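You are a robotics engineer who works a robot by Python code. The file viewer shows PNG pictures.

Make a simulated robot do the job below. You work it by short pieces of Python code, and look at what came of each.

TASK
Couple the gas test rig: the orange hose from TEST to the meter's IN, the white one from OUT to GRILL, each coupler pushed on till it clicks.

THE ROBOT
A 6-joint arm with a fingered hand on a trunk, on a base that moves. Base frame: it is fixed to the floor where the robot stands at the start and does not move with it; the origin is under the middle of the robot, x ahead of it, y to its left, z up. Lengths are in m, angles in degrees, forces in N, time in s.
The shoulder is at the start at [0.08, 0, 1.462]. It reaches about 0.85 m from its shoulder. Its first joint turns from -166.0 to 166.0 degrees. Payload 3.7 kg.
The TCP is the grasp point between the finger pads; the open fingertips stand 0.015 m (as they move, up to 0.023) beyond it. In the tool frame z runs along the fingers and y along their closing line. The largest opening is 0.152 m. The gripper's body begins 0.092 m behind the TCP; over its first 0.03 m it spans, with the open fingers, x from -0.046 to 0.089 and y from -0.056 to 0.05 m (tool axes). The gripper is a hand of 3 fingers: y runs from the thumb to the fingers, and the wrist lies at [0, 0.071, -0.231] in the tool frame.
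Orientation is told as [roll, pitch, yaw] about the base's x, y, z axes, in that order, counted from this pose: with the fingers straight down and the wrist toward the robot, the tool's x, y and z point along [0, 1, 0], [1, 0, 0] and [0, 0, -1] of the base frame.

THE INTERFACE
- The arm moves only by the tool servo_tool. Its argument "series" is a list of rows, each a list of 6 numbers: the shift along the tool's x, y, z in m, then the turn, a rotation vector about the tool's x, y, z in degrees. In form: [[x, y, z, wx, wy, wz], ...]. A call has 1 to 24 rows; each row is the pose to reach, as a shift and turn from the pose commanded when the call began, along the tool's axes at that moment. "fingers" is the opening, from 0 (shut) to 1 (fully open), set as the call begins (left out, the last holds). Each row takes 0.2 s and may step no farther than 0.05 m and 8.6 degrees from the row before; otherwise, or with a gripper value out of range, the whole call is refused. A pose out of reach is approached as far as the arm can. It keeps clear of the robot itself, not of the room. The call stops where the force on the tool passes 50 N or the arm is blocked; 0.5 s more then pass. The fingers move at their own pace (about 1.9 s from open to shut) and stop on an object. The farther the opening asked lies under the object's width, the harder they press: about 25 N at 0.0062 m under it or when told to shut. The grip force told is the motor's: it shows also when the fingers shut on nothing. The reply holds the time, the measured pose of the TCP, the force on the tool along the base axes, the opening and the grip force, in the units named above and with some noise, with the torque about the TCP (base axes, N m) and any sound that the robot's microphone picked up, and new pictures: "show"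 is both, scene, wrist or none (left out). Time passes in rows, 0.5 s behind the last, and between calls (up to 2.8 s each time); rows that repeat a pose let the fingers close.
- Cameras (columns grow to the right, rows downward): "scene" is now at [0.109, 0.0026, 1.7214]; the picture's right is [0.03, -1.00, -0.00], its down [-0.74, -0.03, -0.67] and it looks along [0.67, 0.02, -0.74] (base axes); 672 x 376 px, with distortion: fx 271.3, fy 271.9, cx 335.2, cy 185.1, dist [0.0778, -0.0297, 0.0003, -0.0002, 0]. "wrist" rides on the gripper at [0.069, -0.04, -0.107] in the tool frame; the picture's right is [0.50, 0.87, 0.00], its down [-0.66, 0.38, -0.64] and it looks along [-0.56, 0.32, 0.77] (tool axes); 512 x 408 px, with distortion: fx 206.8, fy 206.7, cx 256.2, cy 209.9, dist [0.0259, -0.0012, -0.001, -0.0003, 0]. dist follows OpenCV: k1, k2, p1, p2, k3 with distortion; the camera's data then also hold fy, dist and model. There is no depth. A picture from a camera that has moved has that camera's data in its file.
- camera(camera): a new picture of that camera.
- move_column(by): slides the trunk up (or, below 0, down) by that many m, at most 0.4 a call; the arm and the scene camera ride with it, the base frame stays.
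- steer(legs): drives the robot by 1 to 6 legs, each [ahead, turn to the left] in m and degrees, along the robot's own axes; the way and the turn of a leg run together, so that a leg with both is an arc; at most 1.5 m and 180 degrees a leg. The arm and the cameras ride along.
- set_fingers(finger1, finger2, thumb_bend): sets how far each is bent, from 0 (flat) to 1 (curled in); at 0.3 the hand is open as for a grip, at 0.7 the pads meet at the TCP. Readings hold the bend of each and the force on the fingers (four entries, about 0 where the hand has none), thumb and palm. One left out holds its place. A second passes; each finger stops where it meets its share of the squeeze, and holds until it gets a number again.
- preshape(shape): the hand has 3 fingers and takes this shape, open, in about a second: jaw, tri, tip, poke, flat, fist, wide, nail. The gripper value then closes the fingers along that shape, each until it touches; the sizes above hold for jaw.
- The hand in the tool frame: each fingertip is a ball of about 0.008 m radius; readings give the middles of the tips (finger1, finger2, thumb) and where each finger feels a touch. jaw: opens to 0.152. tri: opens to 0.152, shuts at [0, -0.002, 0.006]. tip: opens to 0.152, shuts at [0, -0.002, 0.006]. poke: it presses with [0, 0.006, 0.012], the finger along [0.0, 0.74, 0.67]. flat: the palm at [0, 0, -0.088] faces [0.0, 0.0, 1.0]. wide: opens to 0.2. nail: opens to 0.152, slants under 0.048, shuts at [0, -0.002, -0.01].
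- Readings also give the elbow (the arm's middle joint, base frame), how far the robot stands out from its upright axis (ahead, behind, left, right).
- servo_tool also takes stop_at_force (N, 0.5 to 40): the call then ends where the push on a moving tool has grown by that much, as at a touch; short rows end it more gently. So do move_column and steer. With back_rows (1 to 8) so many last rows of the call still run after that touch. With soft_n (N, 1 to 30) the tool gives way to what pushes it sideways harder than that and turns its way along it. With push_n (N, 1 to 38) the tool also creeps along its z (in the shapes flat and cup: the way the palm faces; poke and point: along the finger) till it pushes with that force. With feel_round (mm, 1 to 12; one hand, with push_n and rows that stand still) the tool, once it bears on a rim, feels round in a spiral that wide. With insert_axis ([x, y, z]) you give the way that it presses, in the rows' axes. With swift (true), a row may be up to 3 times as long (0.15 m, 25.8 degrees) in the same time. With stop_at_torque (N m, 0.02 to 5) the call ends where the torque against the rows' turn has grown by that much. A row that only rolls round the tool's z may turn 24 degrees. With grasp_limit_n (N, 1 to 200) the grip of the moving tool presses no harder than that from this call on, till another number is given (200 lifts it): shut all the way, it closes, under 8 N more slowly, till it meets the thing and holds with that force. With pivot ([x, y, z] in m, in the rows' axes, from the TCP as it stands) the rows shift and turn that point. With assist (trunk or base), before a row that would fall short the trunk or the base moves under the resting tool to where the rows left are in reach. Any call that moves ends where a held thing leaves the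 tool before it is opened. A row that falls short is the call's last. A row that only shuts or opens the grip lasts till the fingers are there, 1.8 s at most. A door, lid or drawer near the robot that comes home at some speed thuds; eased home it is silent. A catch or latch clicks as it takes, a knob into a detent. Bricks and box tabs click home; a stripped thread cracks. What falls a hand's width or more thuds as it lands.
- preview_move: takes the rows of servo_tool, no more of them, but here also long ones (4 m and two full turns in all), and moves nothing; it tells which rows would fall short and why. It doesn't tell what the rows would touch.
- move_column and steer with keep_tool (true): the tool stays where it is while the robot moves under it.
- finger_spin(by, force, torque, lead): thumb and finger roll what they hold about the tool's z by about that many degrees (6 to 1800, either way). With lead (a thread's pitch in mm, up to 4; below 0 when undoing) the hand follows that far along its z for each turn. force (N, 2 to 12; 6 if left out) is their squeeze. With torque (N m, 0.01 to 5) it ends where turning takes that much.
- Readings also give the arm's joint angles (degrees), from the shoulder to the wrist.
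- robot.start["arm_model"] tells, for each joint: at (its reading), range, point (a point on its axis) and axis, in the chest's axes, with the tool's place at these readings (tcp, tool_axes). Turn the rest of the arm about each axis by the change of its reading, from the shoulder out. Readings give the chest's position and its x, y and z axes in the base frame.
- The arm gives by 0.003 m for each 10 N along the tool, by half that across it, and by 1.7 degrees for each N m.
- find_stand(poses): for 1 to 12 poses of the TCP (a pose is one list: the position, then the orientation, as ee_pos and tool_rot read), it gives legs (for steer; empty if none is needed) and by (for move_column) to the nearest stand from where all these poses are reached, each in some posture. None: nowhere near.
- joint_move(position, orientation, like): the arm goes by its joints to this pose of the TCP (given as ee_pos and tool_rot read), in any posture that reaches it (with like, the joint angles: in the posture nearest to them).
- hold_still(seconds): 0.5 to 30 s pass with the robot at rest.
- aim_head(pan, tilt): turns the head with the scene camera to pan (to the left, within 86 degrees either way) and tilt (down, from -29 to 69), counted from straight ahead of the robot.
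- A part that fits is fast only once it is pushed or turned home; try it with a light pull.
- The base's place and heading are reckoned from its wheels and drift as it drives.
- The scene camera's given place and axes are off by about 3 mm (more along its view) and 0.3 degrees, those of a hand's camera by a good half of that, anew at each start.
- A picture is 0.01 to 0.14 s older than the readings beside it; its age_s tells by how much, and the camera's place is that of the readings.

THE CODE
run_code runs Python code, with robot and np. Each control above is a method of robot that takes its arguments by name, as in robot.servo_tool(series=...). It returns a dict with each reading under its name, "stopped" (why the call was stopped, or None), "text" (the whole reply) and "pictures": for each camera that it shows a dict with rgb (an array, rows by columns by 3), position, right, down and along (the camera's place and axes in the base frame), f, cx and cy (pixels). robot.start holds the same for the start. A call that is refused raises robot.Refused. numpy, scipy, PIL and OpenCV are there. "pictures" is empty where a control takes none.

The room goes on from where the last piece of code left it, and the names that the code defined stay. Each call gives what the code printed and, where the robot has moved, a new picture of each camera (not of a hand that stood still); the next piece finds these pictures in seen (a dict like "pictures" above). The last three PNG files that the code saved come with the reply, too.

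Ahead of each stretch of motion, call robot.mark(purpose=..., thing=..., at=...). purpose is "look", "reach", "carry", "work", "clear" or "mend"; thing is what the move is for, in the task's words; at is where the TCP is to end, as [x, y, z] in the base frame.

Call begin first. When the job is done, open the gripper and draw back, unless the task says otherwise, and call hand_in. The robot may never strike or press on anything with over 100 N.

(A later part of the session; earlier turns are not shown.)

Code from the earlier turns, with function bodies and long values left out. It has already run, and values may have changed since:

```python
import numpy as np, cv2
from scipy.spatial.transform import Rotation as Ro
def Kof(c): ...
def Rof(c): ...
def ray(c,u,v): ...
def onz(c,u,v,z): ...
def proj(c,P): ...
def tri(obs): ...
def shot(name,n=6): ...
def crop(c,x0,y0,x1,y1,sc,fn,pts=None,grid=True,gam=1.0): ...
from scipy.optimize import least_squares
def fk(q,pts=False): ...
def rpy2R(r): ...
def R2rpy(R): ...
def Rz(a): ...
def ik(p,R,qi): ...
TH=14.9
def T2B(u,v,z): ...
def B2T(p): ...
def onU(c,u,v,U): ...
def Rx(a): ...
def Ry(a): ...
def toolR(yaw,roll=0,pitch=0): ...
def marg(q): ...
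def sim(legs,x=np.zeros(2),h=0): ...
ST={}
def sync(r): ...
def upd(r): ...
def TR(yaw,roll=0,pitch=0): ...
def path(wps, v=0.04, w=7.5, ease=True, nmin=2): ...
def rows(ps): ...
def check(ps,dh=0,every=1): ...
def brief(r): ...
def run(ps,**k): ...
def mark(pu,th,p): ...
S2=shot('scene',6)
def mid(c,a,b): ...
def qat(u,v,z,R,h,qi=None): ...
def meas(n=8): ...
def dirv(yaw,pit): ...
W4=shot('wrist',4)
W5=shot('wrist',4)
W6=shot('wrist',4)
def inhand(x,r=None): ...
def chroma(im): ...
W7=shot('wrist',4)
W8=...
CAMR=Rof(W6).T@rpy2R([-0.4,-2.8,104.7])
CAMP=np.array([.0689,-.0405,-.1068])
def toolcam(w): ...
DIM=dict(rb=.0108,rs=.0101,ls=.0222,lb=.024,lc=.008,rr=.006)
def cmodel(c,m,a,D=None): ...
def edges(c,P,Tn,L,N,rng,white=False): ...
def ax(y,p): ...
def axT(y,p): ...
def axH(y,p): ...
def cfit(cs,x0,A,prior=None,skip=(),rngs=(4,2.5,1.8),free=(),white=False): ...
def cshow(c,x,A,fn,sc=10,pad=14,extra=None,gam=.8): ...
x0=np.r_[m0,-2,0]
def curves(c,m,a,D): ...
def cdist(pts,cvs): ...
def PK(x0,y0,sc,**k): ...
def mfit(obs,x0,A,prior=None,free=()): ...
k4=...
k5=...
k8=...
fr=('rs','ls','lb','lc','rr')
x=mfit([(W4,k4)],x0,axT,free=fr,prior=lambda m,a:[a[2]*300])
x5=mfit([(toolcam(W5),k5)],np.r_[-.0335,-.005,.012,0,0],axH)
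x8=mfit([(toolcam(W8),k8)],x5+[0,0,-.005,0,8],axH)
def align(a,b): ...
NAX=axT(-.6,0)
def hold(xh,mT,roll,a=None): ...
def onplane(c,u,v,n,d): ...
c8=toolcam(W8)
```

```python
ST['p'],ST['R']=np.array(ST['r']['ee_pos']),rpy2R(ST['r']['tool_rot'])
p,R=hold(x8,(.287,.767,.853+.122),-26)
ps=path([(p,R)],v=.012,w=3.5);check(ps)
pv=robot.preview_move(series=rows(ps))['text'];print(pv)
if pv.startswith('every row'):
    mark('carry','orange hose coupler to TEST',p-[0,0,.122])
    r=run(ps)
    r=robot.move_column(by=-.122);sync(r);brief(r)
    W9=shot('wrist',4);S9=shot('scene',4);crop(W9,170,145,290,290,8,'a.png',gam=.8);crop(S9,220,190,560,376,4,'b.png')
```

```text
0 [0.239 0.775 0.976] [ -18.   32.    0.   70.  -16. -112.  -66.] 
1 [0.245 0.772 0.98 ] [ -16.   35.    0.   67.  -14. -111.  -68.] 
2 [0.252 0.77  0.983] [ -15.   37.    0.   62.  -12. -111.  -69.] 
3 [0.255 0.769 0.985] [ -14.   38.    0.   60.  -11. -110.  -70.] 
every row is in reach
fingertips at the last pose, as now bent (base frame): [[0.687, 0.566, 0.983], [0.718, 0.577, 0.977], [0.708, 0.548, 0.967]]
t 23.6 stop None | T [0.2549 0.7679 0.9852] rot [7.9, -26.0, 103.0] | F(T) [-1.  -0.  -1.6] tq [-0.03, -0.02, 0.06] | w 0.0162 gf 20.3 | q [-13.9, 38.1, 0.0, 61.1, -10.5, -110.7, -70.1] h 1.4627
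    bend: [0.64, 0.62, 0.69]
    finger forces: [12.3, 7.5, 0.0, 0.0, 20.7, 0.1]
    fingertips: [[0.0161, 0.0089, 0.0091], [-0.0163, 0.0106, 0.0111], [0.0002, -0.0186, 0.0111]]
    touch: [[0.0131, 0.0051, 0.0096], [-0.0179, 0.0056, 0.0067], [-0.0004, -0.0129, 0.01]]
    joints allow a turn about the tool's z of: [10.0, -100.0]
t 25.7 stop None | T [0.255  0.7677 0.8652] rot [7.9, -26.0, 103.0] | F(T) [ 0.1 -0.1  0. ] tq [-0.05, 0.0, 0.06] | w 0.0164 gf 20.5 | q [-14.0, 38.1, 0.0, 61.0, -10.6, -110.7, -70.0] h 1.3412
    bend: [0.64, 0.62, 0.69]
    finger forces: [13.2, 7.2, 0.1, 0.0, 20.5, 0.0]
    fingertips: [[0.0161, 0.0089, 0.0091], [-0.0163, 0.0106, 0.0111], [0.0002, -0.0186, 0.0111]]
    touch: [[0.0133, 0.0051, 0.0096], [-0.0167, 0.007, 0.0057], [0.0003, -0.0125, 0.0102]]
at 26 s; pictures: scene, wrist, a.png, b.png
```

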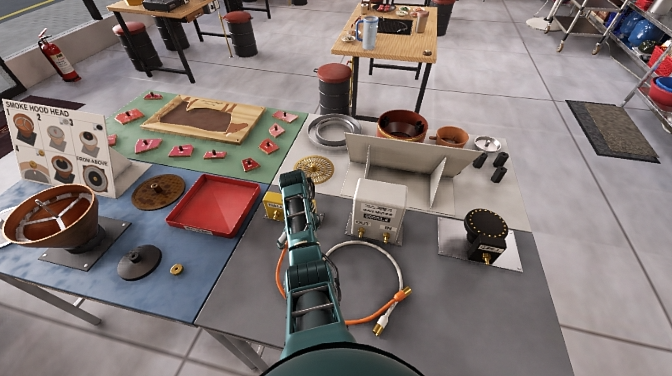

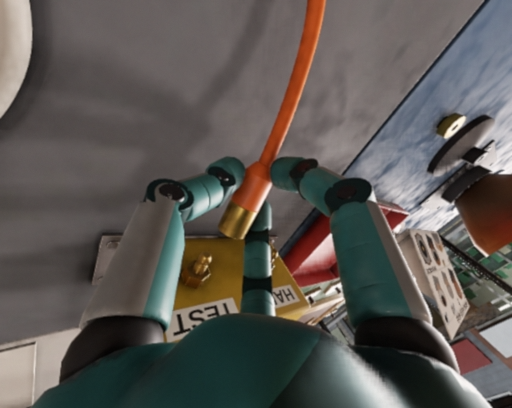

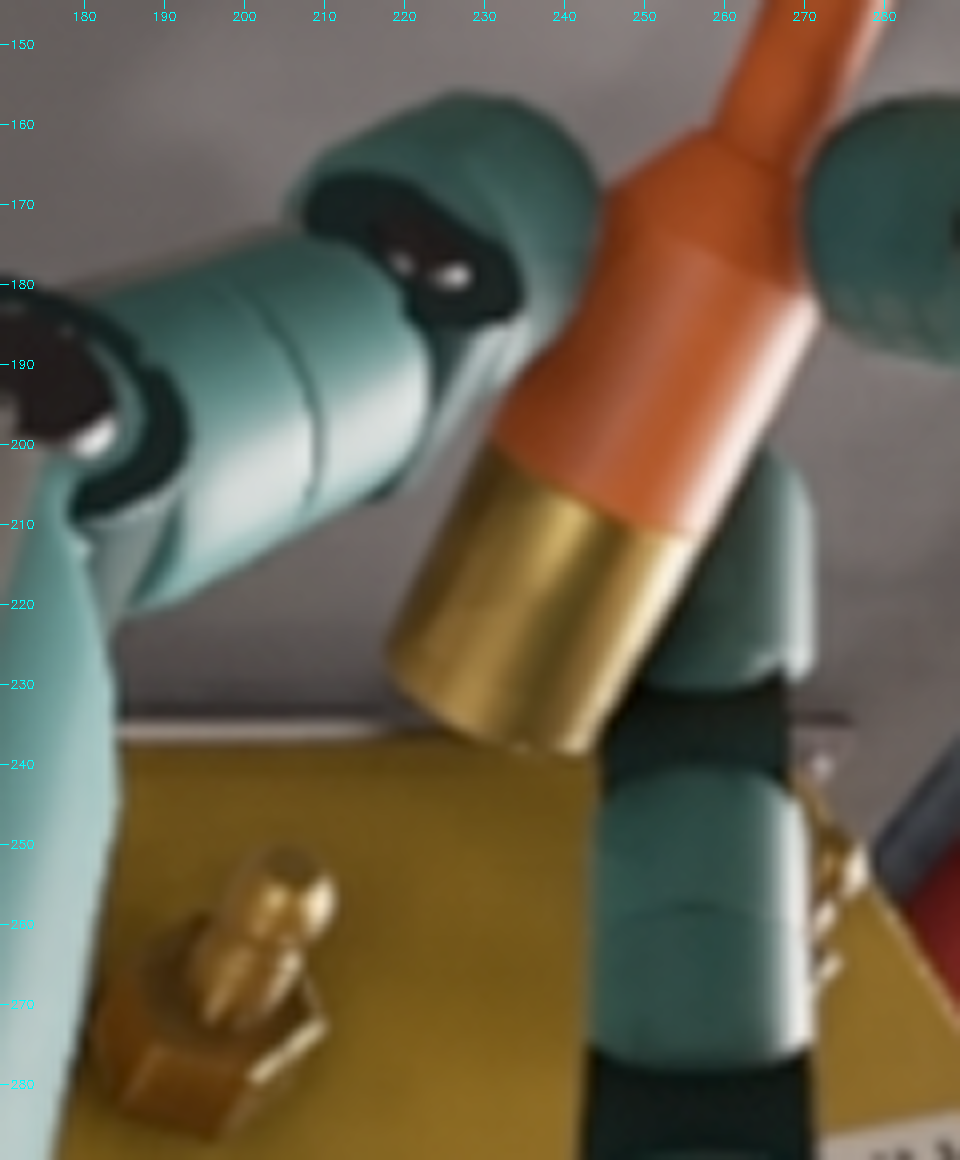

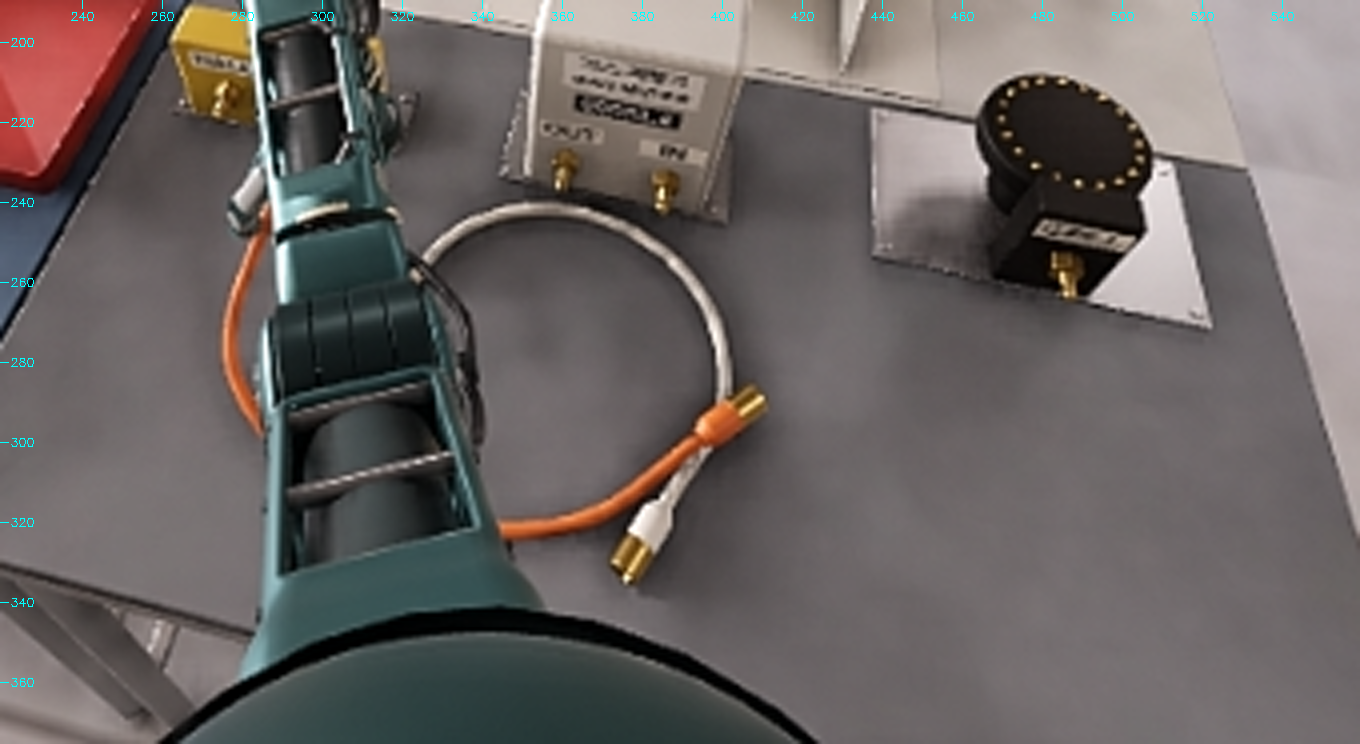

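```python
k9=PK(170,145,8,m=[(388,660),(410,698),(460,730),(520,750),(580,755)],j=[(497,445),(530,478),(590,510),(650,532),(695,538)],c=[(690,243),(740,270),(800,292)],r=[(712,135),(745,160),(790,180)],b=[(815,328),(765,420),(715,515)],s=[(680,585),(640,660),(605,725),(480,465),(440,545),(400,625)])
x9=mfit([(toolcam(W9),k9)],x8,axH)
a=axH(*x9[3:5]);print([ (x9[:3]+a*(xv-x9[0])/a[0]).round(4) for xv in(.013,0,-.018)])
mfit([(W9,k9)],np.r_[T2B(.287,.767,.853),0,0],axT)
for n,o in dict(a=[(W9,204.75,256.75),(W7,389.6,168)],b=[(W9,204.75,256.75),(S2,300,242.3)],plate=[(W7,356,141),(W8,109.7,157),(W6,323,236)]).items():
    p,e=tri(o);print(n,B2T(p),e)
for zz in(.848,.851,.854): print(B2T(onz(W9,204.75,256.75,zz)))
print(B2T(W9['position']))
crop(W9,170,225,235,295,14,'a.png',gam=.65);crop(W9,80,220,320,345,5,'b.png',gam=.7)
```

```text
mouth [-0.0345 -0.0016 -0.0011] yaw 2.3 pitch 20.2 [] rms 0.28
[array([ 0.013 , -0.0035,  0.0163]), array([ 0.    , -0.0029,  0.0115]), array([-0.018 , -0.0022,  0.0049])]
mouth [0.2891 0.7668 0.8601] yaw -4.9 pitch 11.7 [] rms 0.28
a [0.3287 0.7628 0.8505] [0.0014 0.0014]
b [0.3272 0.7643 0.852 ] [0.0013 0.0013]
plate [0.3563 0.6969 0.7975] [0.0004 0.001  0.0011]
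[0.3334 0.7666 0.848 ]
[0.3294 0.7641 0.851 ]
[0.3254 0.7616 0.854 ]
[0.1981 0.6831 0.9495]
at 26 s; pictures: a.png, b.png
```

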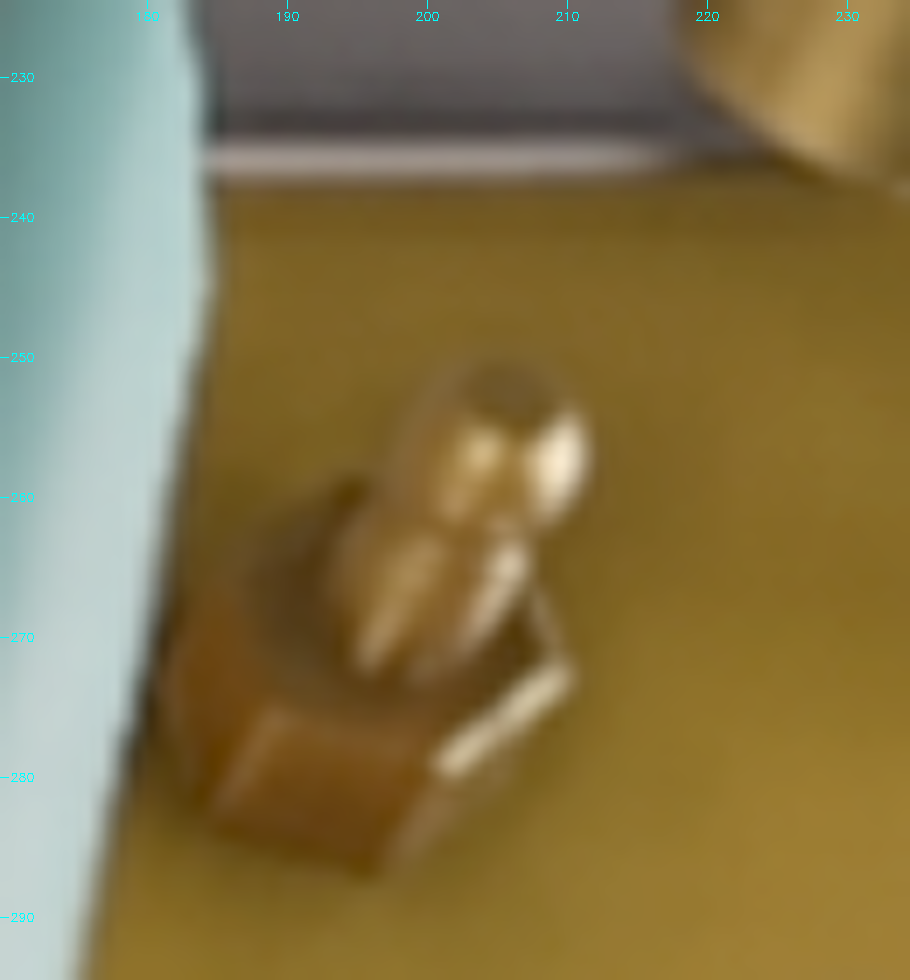

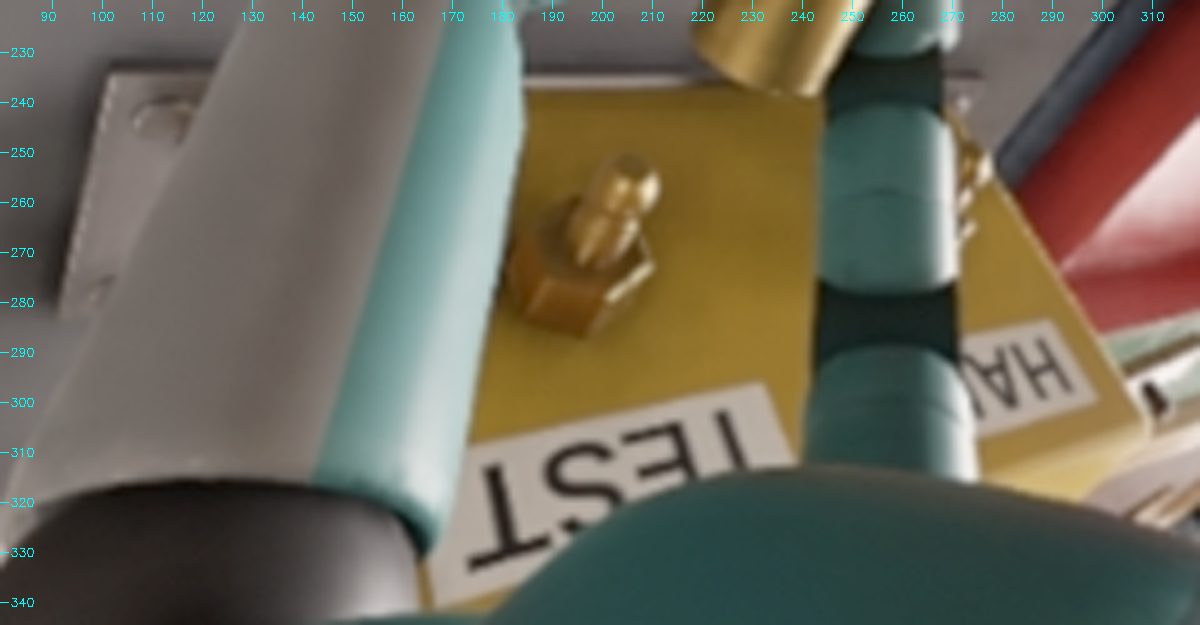

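```python
def at_x(m,a,xv): return m+a*(xv-m[0])/a[0]
def pri(yt,zt):
    return lambda m,a:[(at_x(m,a,0)[1]-yt)*2500,(at_x(m,a,0)[2]-zt)*1200]
x9=mfit([(toolcam(W9),k9)],x8,axH,prior=pri(-.0038,.009))
a=axH(*x9[3:5]);print([at_x(x9[:3],a,xv).round(4) for xv in(.013,0,-.018)])
def camtool(w):
    R=Rof(w)@CAMR;return w['position']-R@CAMP,R
def world(xh,w):
    p,R=camtool(w);a=Rz(-TH)@R@axH(*xh[3:5]);return B2T(p+R@xh[:3]),np.degrees([np.arctan2(a[1],a[0]),np.arcsin(a[2])])
print(world(x9,W9),B2T(camtool(W9)[0]),R2rpy(camtool(W9)[1]))
# nipple: tip face, hex front corners
for n,(u,v) in dict(tipface=(206,252.8),h1=(189,275.3),h2=(201,279),h3=(210.5,272.5),h0=(186.5,265.5),h5=(195,259)).items():
    print(n,[B2T(onplane(W9,u,v,NAX,NAX@T2B(U,.764,.85))).round(4) for U in((.321,.323,.325) if n=='tipface' else (.345,.348))])
for n,(u,v) in dict(pl1=(101.5,234),pl2=(217,235.5),pl3=(275,235.3),f1=(186,237.5),f2=(216,237.3)).items(): print(n,B2T(onz(W9,u,v,.7995)),B2T(onz(W9,u,v,.801)))
print(tri([(W7,356,141),(W8,109.7,157),(W9,101.5,234)]),B2T(tri([(W7,356,141),(W8,109.7,157),(W9,101.5,234)])[0]))
```

```text
mouth [-0.0334 -0.0018 -0.0017] yaw 3.4 pitch 17.9 [] rms 0.31
[array([ 0.013 , -0.0045,  0.0134]), array([ 0.    , -0.0038,  0.0092]), array([-0.018 , -0.0027,  0.0033])]
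(array([0.2884, 0.7664, 0.8605]), array([-3.5975, 10.6173])) [0.2551 0.768  0.8638] [  7.7017 -25.9955 102.9079]
tipface [array([0.321 , 0.7611, 0.8536]), array([0.323 , 0.7624, 0.852 ]), array([0.325 , 0.7637, 0.8504])]
h1 [array([0.3449, 0.7543, 0.8568]), array([0.3479, 0.7557, 0.8549])]
h2 [array([0.345 , 0.7634, 0.8617]), array([0.348 , 0.765 , 0.8599])]
h3 [array([0.3451, 0.7739, 0.8567]), array([0.3481, 0.7757, 0.8548])]
h0 [array([0.3449, 0.7545, 0.8471]), array([0.3479, 0.756 , 0.845 ])]
h5 [array([0.345 , 0.7637, 0.841 ]), array([0.348 , 0.7654, 0.8388])]
pl1 [0.3566 0.6978 0.7995] [0.355  0.6976 0.801 ]
pl2 [0.3587 0.8071 0.7995] [0.3571 0.8059 0.801 ]
pl3 [0.3584 0.9044 0.7995] [0.3568 0.9022 0.801 ]
f1 [0.3618 0.7707 0.7995] [0.3602 0.7698 0.801 ]
f2 [0.3619 0.8071 0.7995] [0.3602 0.8059 0.801 ]
(array([0.8229, 0.5172, 0.7992]), array([0.0008, 0.0003, 0.0009])) [0.3561 0.6971 0.7992]
at 26 s; pictures: none, as the robot has not moved
```

```python
TIP=np.array([.324,.7633,.851])
def shiftT(d): return Rz(TH)@np.array(d,float)
def about(p,R,piv,Rw): return piv+Rw@(p-piv),Rw@R
m,ang=world(x9,W9)
tgt=TIP+[-.007,0,.0005]
p,R=about(ST['p'],ST['R'],T2B(*m),Rz(2.0));p=p+shiftT(tgt-m)
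ps=path([(p,R)],v=.01);check(ps)
mark('carry','orange hose coupler to TEST',p)
r=run(ps)
W10=shot('wrist',4);crop(W10,185,145,285,280,9,'a.png',gam=.75)
```

```text
0 [0.259 0.767 0.864] [ -14.   39.    0.   59.  -11. -110.  -70.] 
1 [0.266 0.766 0.862] [ -13.   41.    0.   56.  -11. -108.  -71.] 
2 [0.273 0.765 0.86 ] [ -13.   42.    0.   52.  -11. -105.  -72.] 
3 [0.28  0.764 0.857] [ -12.   44.    0.   48.  -11. -103.  -72.] 
4 [0.284 0.763 0.856] [ -12.   45.    0.   45.  -11. -102.  -72.] 
t 27.3 stop None | T [0.2829 0.7625 0.8526] rot [7.9, -25.9, 105.3] | F(T) [ 0.9 -0.5 -0.7] tq [-0.04, 0.02, 0.04] | w 0.0163 gf 19.9 | q [-12.3, 45.0, 0.0, 45.1, -10.9, -101.2, -72.3] h 1.3411
    bend: [0.64, 0.62, 0.69]
    finger forces: [12.7, 7.4, 0.1, 0.0, 20.4, 0.0]
    fingertips: [[0.0161, 0.0089, 0.0091], [-0.0163, 0.0106, 0.0111], [0.0002, -0.0186, 0.0111]]
    touch: [[0.013, 0.0057, 0.0097], [-0.0175, 0.0071, 0.0052], [-0.0006, -0.0135, 0.0102]]
    joints allow a turn about the tool's z of: [20.0, -100.0]
at 27 s; pictures: scene, wrist, a.png
```

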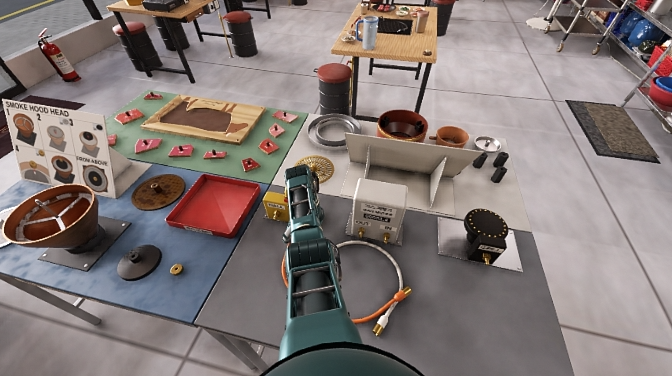

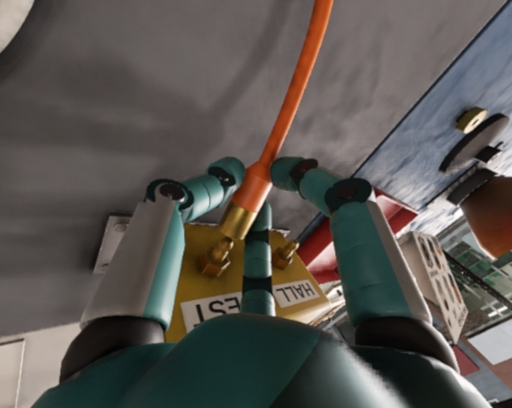

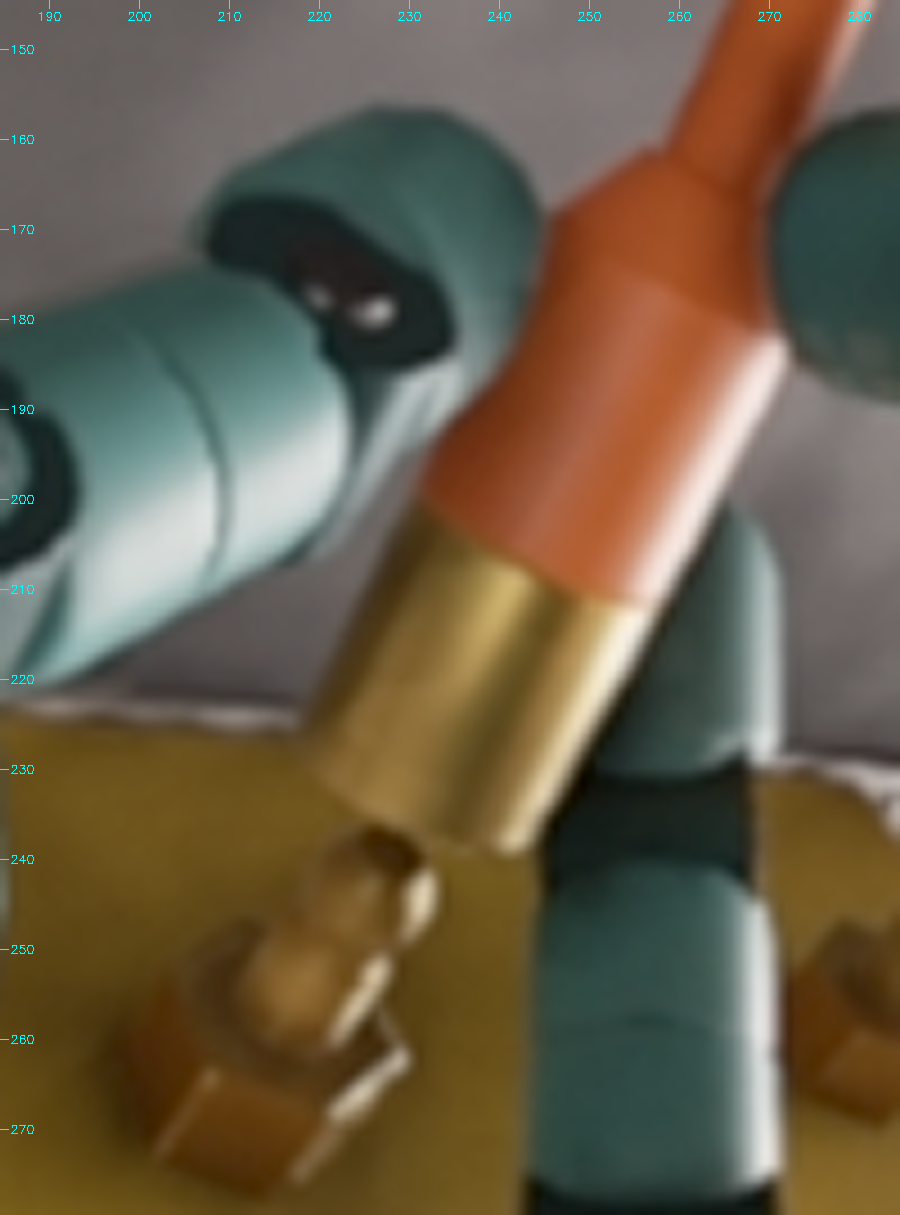

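```python
m,ang=world(x9,W10);print(m,ang,B2T(camtool(W10)[0]))
print('mouth px',proj(W10,T2B(*m)),'tip px',proj(W10,T2B(*TIP)))
for n,(a_,b_) in dict(tip=((206,252.8),(227.5,238.5)),h1=((189,275.3),(208.3,263.5)),h2=((201,279),(221.3,268.3)),h3=((210.5,272.5),(230,262))).items():
    p,e=tri([(W9,*a_),(W10,*b_)]);print(n,B2T(p),e,[B2T(onplane(W10,*b_,NAX,NAX@T2B(U,.764,.85))).round(4) for U in((.322,.324,.326) if n=='tip' else (.345,.348))])
```

```text
[0.3169 0.764  0.8494] [-1.1127 10.5424] [0.2835 0.7641 0.8527]
mouth px [[231.6357 230.6929]] tip px [[227.3498 239.0182]]
tip [0.3218 0.7616 0.8528] [0.0002 0.0002] [array([0.322 , 0.7618, 0.8524]), array([0.324 , 0.7636, 0.8505]), array([0.326 , 0.7655, 0.8486])]
h1 [0.3393 0.7515 0.8603] [0. 0.] [array([0.3449, 0.7554, 0.8562]), array([0.3479, 0.7575, 0.8541])]
h2 [0.3393 0.7602 0.8651] [0. 0.] [array([0.345 , 0.7646, 0.8612]), array([0.348 , 0.767 , 0.8592])]
h3 [0.3409 0.7713 0.8592] [0.0001 0.0001] [array([0.3451, 0.7748, 0.8561]), array([0.3481, 0.7774, 0.8539])]
at 27 s; pictures: none, as the robot has not moved
```

```python
p1=ST['p']+shiftT([.003,-.001,.002]);p2=ST['p']+shiftT([.016,-.001,.0024])
ps=[(p1,ST['R'])]+[(p1+(p2-p1)*k/4,ST['R']) for k in range(1,5)];check(ps)
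mark('work','orange hose coupler onto TEST',p2)
r=run(ps,stop_at_force=5)
W11=shot('wrist',4);crop(W11,185,145,285,280,9,'a.png',gam=.75);print(world(x9,W11))
```

```text
0 [0.287 0.762 0.858] [ -12.   46.    0.   45.  -11. -101.  -72.] 
1 [0.29  0.762 0.858] [ -12.   47.    0.   43.  -11. -100.  -72.] 
2 [0.293 0.762 0.858] [-12.  48.   0.  40. -11. -99. -72.] 
3 [0.296 0.762 0.859] [-12.  49.   0.  38. -11. -98. -72.] 
4 [0.3   0.762 0.859] [-11.  50.   0.  36. -11. -97. -72.] 
t 29.2 stop stopped in row 5: the force on the tool changed by as much as was asked; the commanded pose now lies on the row's line, as far along as the tool got | T [0.2945 0.7644 0.8559] rot [8.1, -25.9, 105.4] | F(T) [-0.1  2.9 -1.9] tq [-0.03, 0.04, 0.16] | w 0.0163 gf 21.6 | q [-11.7, 49.7, 0.0, 35.7, -10.8, -96.7, -72.3] h 1.3417
    bend: [0.64, 0.62, 0.69]
    finger forces: [12.9, 9.1, 0.1, 0.0, 20.2, 0.0]
    fingertips: [[0.0161, 0.0089, 0.0091], [-0.0186, 0.0102, 0.0126], [0.0006, -0.0167, 0.0108]]
    touch: [[0.0128, 0.0046, 0.0103], [-0.0196, 0.0077, 0.0036], [0.0001, -0.0113, 0.0106]]
    joints allow a turn about the tool's z of: [10.0, -100.0]
    stopped in row 5: the force on the tool changed by as much as was asked; the commanded pose now lies on the row's line, as far along as the tool got
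(array([0.3295, 0.7641, 0.8517]), array([-1.0234, 10.2551]))
at 29 s; pictures: scene, wrist, a.png
```

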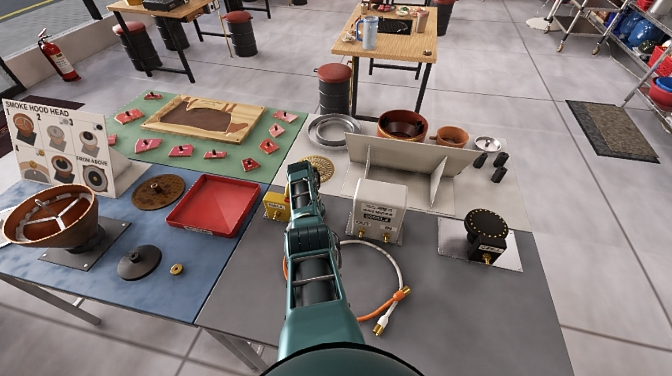

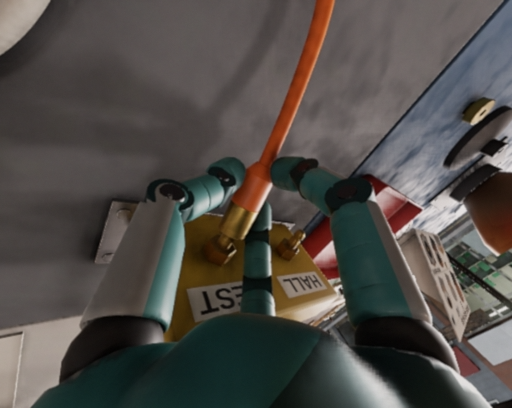

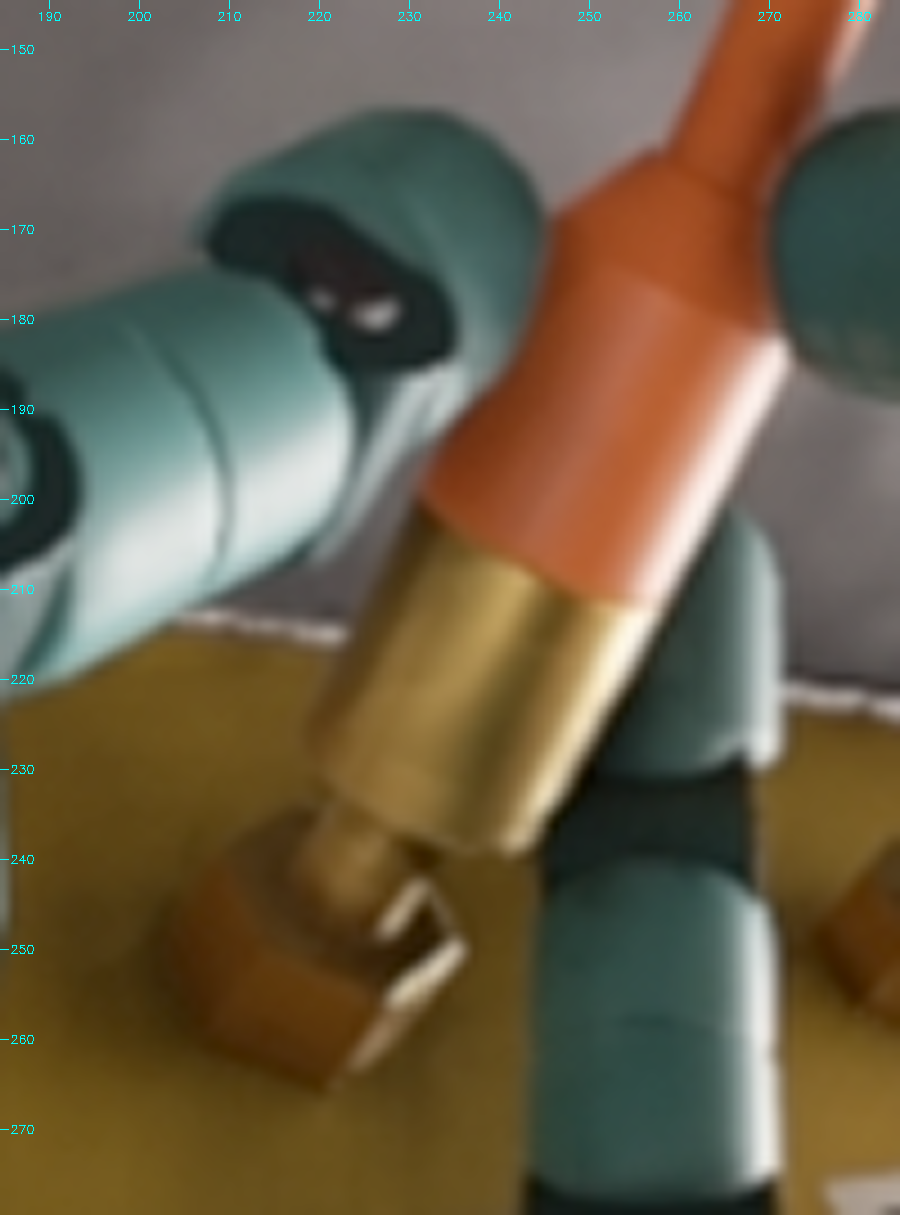

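```python
def xh_of(G,yaw,pit,d=.035): return np.r_[np.array(G)+d*axH(yaw,pit),yaw,pit]
MV,MZ=.7648,.851
ST['p'],ST['R']=camtool(W11)
pa,Ra=hold(xh_of((0,-.0035,.009),3,15),(.3325,MV,MZ),-26,axT(-.6,6))
pb,Rb=hold(xh_of((0,-.0045,.0095),1,2),(.333,MV,MZ),-25)
ps=path([(pa,Ra),(pb,Rb)],v=.004,w=2.5);check(ps)
mark('work','orange hose coupler onto TEST',pb)
r=run(ps,stop_at_force=18)
W12=shot('wrist',4);crop(W12,185,145,285,280,9,'a.png',gam=.75)
```

```text
0 [0.298 0.764 0.856] [-11.  53.   0.  28. -11. -94. -72.] 
1 [0.299 0.765 0.858] [-12.  52.   0.  32. -11. -96. -71.] 
2 [0.299 0.765 0.859] [-12.  48.   0.  41. -12. -99. -69.] 
3 [0.299 0.765 0.861] [ -13.   45.    0.   47.  -12. -101.  -68.] 
4 [0.298 0.765 0.862] [ -13.   44.    0.   50.  -13. -102.  -67.] 
t 30.6 stop None | T [0.2955 0.7649 0.8576] rot [3.2, -24.8, 102.9] | F(T) [-3.9  3.8 -8.5] tq [-0.05, 0.35, 0.17] | w 0.0164 gf 22.5 | q [-13.0, 43.4, 0.0, 49.7, -12.7, -102.0, -67.2] h 1.3415
    bend: [0.64, 0.61, 0.69]
    finger forces: [13.9, 9.7, 0.0, 0.0, 21.0, 0.1]
    fingertips: [[0.0161, 0.0089, 0.0091], [-0.0187, 0.0107, 0.0122], [-0.0003, -0.0186, 0.0107]]
    touch: [[0.0131, 0.0054, 0.0106], [-0.0207, 0.0082, 0.0053], [-0.0003, -0.0138, 0.01]]
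    joints allow a turn about the tool's z of: [30.0, -100.0]
at 31 s; pictures: scene, wrist, a.png
```

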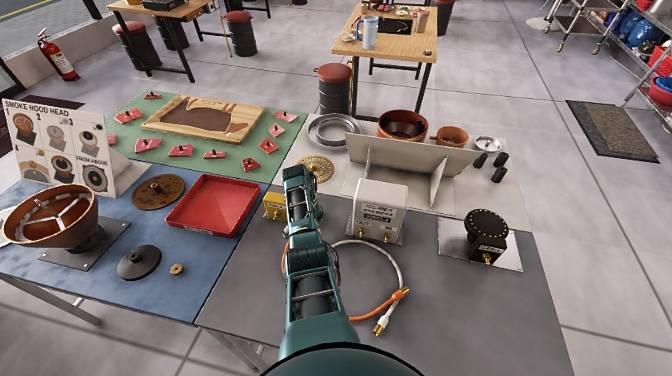

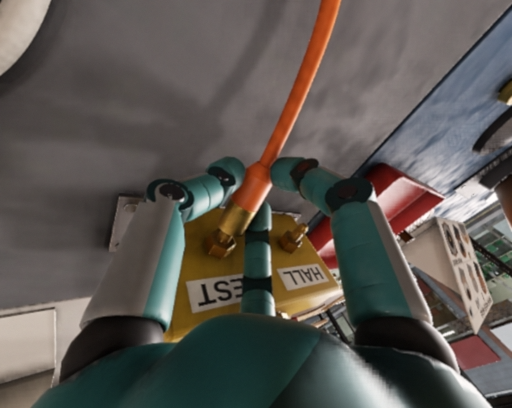

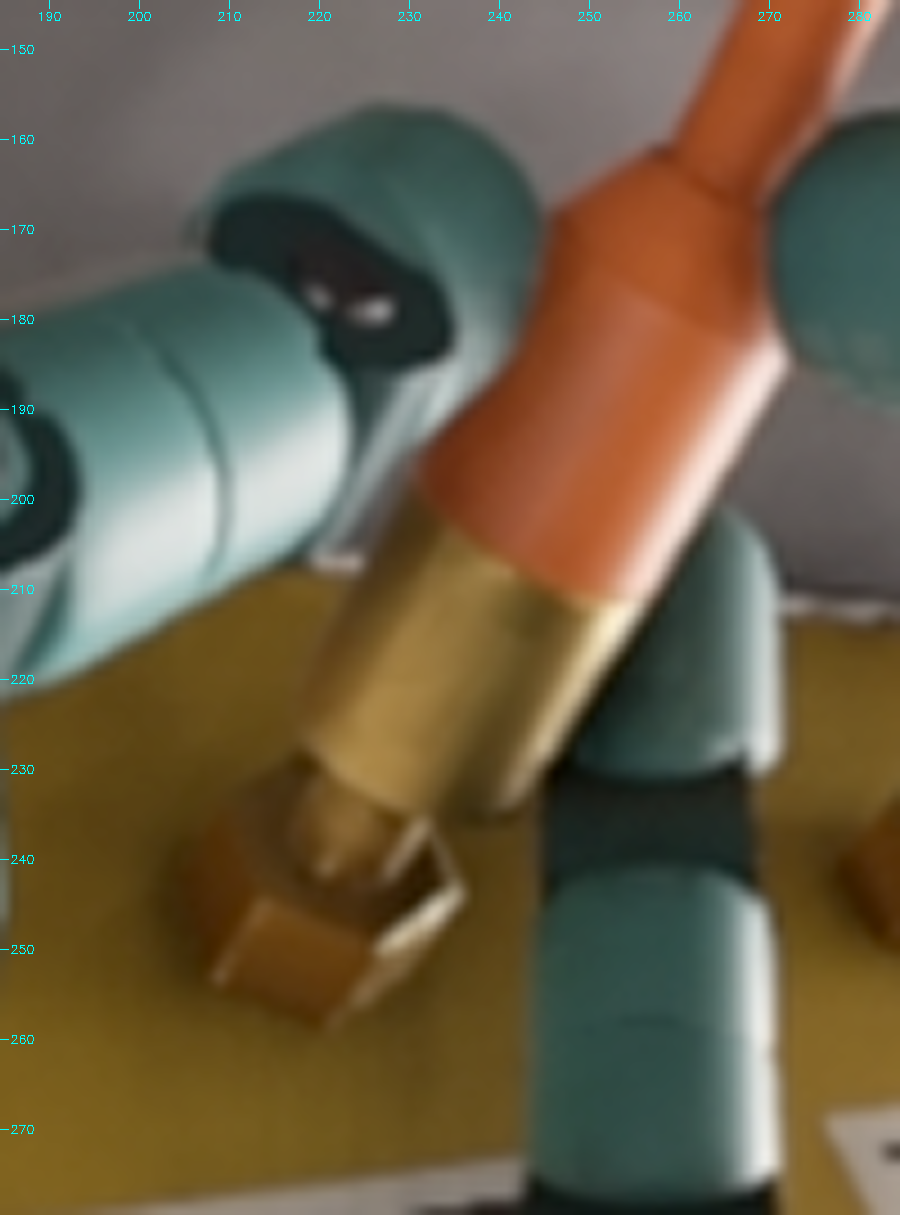

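```python
pc,Rc=hold(xh_of((0,-.0045,.0095),0,-18),(.3345,MV,MZ),-23)
ps=path([(pc,Rc)],v=.004,w=3);check(ps,every=3)
mark('work','orange hose coupler onto TEST',pc)
r=run(ps,stop_at_force=15)
W13=shot('wrist',4);crop(W13,185,145,285,280,9,'a.png',gam=.75)
```

```text
0 [0.298 0.765 0.861] [ -13.   42.    0.   54.  -14. -103.  -67.] 
3 [0.297 0.766 0.861] [ -16.   35.    0.   67.  -18. -103.  -62.] 
6 [0.297 0.766 0.861] [ -18.   29.    0.   75.  -22. -101.  -56.] 
7 [0.297 0.766 0.861] [ -19.   29.    0.   76.  -23. -101.  -55.] 
t 32.5 stop None | T [0.2925 0.7669 0.8542] rot [-16.4, -22.9, 104.3] | F(T) [ -6.2   5.5 -11.5] tq [-0.07, 0.48, 0.27] | w 0.0164 gf 25.6 | q [-18.8, 28.8, 0.0, 75.0, -22.5, -101.1, -55.5] h 1.3401
    bend: [0.64, 0.6, 0.69]
    finger forces: [14.9, 13.0, 0.1, 0.1, 22.8, 0.1]
    fingertips: [[0.0146, 0.0088, 0.0073], [-0.0201, 0.0128, 0.0133], [0.0006, -0.0194, 0.0116]]
    touch: [[0.0125, 0.0035, 0.0098], [-0.0197, 0.0065, 0.0114], [0.0002, -0.0132, 0.0107]]
    joints allow a turn about the tool's z of: [230.0, -110.0]
at 33 s; pictures: scene, wrist, a.png
```

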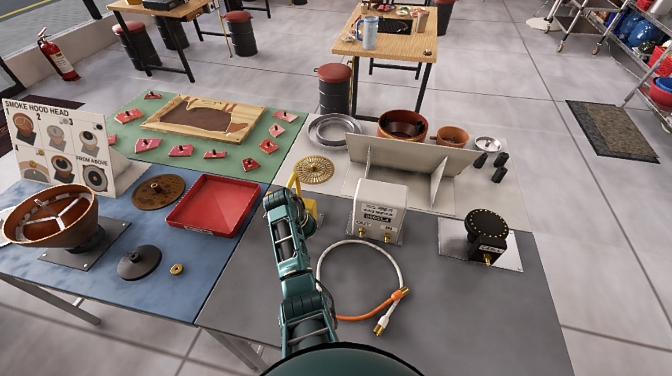

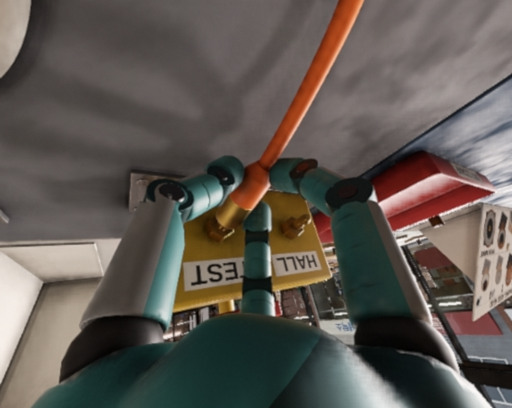

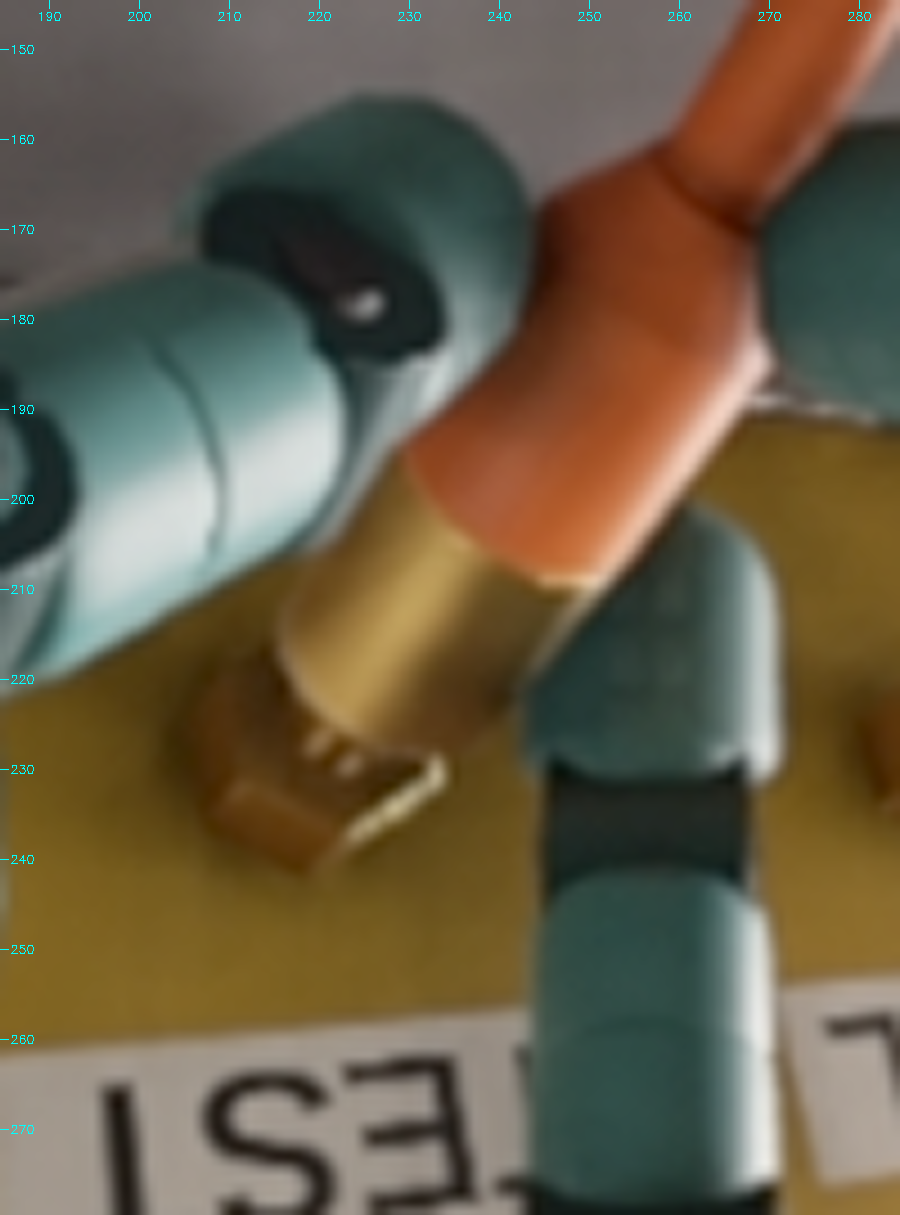

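```python
k13=PK(185,145,9,m=[(277,630),(290,680),(330,730),(390,755),(450,755)],j=[(405,455),(425,505),(480,550),(540,578),(595,580)],r=[(655,150),(685,195),(735,228)],b=[(765,375),(700,455),(640,535),(545,200)],s=[(575,620),(530,670),(380,475),(330,540),(290,595)])
x13=mfit([(toolcam(W13),k13)],x5,axH);print(world(x13,W13))
x13=mfit([(toolcam(W13),k13)],x5,axH,prior=pri(-.0043,.010));print(world(x13,W13))
for n,o in dict(h3=[(W9,210.5,272.5),(W10,230,262),(W11,236.3,250),(W12,236.2,243.8),(W13,234,230.3)],h2=[(W9,201,279),(W10,221.3,268.3),(W11,227.5,256),(W12,226.2,250),(W13,222.8,237.7)],h1=[(W9,189,275.3),(W10,208.3,263.5),(W12,214,244.5),(W13,211.7,231.7)]).items():
    p,e=tri(o);print(n,B2T(p),e)
```

```text
mouth [-0.0381 -0.005   0.0133] yaw -2.3 pitch 3.5 [] rms 0.42
(array([0.333 , 0.7641, 0.8516]), array([-10.7836,  17.4026]))
mouth [-0.036  -0.0054  0.0117] yaw -1.4 pitch 0.8 [] rms 0.74
(array([0.3305, 0.7633, 0.8522]), array([-8.8551, 15.3231]))
h3 [0.3445 0.774  0.8567] [0.0005 0.0003 0.0005 0.0002 0.0003]
h2 [0.3426 0.7622 0.8633] [0.0002 0.0005 0.0006 0.0004 0.0001]
h1 [0.3423 0.7534 0.8582] [0.0004 0.0001 0.0001 0.0003]
at 33 s; pictures: none, as the robot has not moved
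```

```python
pd,Rd=hold(xh_of((0,-.0045,.010),0,-17,.037),(.334,.7642,.8518),-23)
mark('work','orange hose coupler onto TEST',pd)
r=run([(pd,Rd)]*4,grasp_limit_n=6)
W14=shot('wrist',4);crop(W14,185,145,285,280,9,'a.png',gam=.75);print(B2T(pd))
```

```text
t 33.4 stop None | T [0.2938 0.7646 0.8644] rot [-17.3, -23.0, 104.2] | F(T) [-3.2  0.7 -0.3] tq [0.01, 0.01, 0.04] | w 0.0161 gf 6.3 | q [-18.7, 28.7, 0.0, 76.9, -22.7, -102.1, -55.8] h 1.3414
    mean force: [-3.81, 0.69, -0.46]
    bend: [0.66, 0.61, 0.69]
    finger forces: [2.9, 3.8, 0.0, 0.0, 5.5, 0.0]
    fingertips: [[0.0126, 0.0084, 0.0079], [-0.0186, 0.0112, 0.0119], [-0.0001, -0.02, 0.0126]]
    touch: [[0.0104, 0.0028, 0.0086], [-0.0183, 0.0042, 0.0136], [-0.0008, -0.0157, 0.011]]
    joints allow a turn about the tool's z of: [230.0, -110.0]
[0.2941 0.765  0.8624]
at 33 s; pictures: scene, wrist, a.png
```

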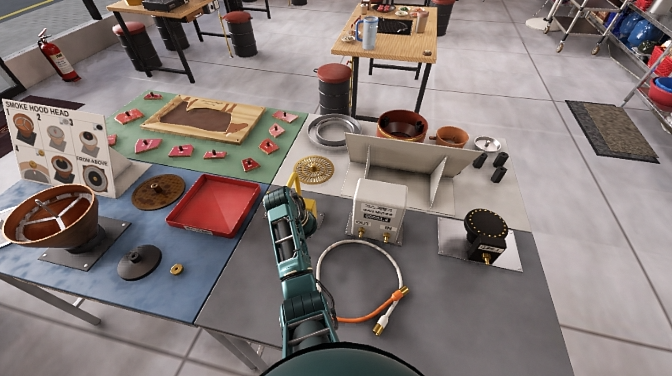

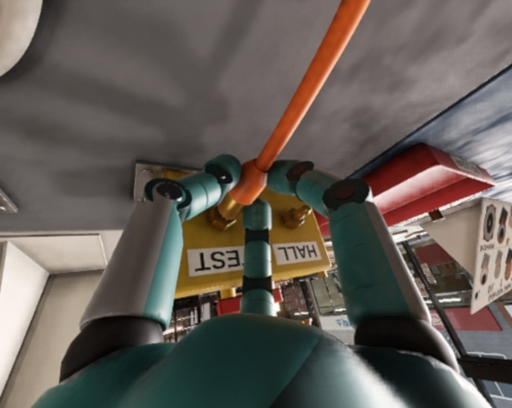

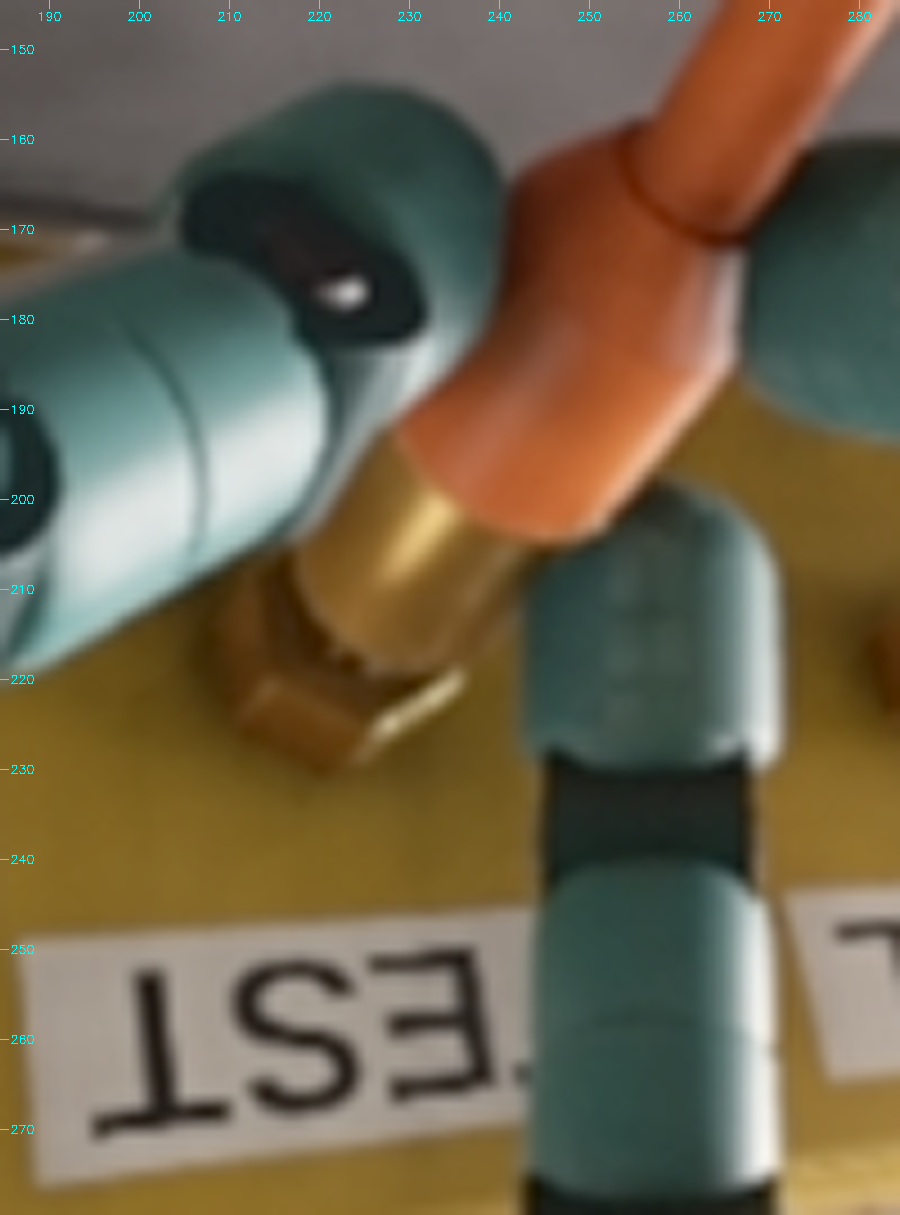

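```python
mark('work','orange hose coupler onto TEST',ST['p']+NAX*.011)
r=run([(ST['p'],ST['R'])]*2,grasp_limit_n=200)
if r['grasp_force']<15:
    r=robot.set_fingers(finger1=.68,finger2=.68,thumb_bend=.7);upd(r);brief(r)
W15=shot('wrist',4);crop(W15,185,145,285,280,9,'a.png',gam=.75)
```

```text
t 33.9 stop None | T [0.2938 0.7646 0.8644] rot [-17.4, -23.1, 104.2] | F(T) [-3.1  2.1 -0.6] tq [-0.04, 0.04, 0.06] | w 0.0158 gf 6.5 | q [-18.7, 28.6, 0.0, 76.9, -22.7, -102.1, -55.8] h 1.3413
    mean force: [-3.62, -0.2, -0.83]
    bend: [0.66, 0.61, 0.69]
    finger forces: [2.9, 3.7, 0.1, 0.0, 5.5, 0.0]
    fingertips: [[0.0126, 0.0084, 0.0079], [-0.0186, 0.0112, 0.0119], [-0.0001, -0.02, 0.0126]]
    touch: [[0.0112, 0.0033, 0.0084], [-0.0176, 0.0042, 0.0139], [-0.0004, -0.0156, 0.0109]]
    joints allow a turn about the tool's z of: [230.0, -110.0]
t 34.8 stop None | T [0.2943 0.763  0.864 ] rot [-17.2, -23.0, 104.2] | F(T) [-2.3  0.5 -2. ] tq [-0.04, 0.07, 0.04] | w 0.014 gf 22.1 | q [-18.7, 28.7, 0.0, 76.8, -22.8, -102.0, -55.7] h 1.341
    mean force: [-2.53, -0.21, -1.63]
    bend: [0.66, 0.61, 0.68]
    finger forces: [13.1, 7.8, 0.0, 0.0, 23.7, 0.0]
    fingertips: [[0.0134, 0.008, 0.0068], [-0.0198, 0.0101, 0.0114], [-0.0003, -0.018, 0.0096]]
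    touch: [[0.0107, 0.004, 0.0075], [-0.0189, 0.0044, 0.0121], [-0.0001, -0.0155, 0.0102]]
at 35 s; pictures: scene, wrist, a.png
```

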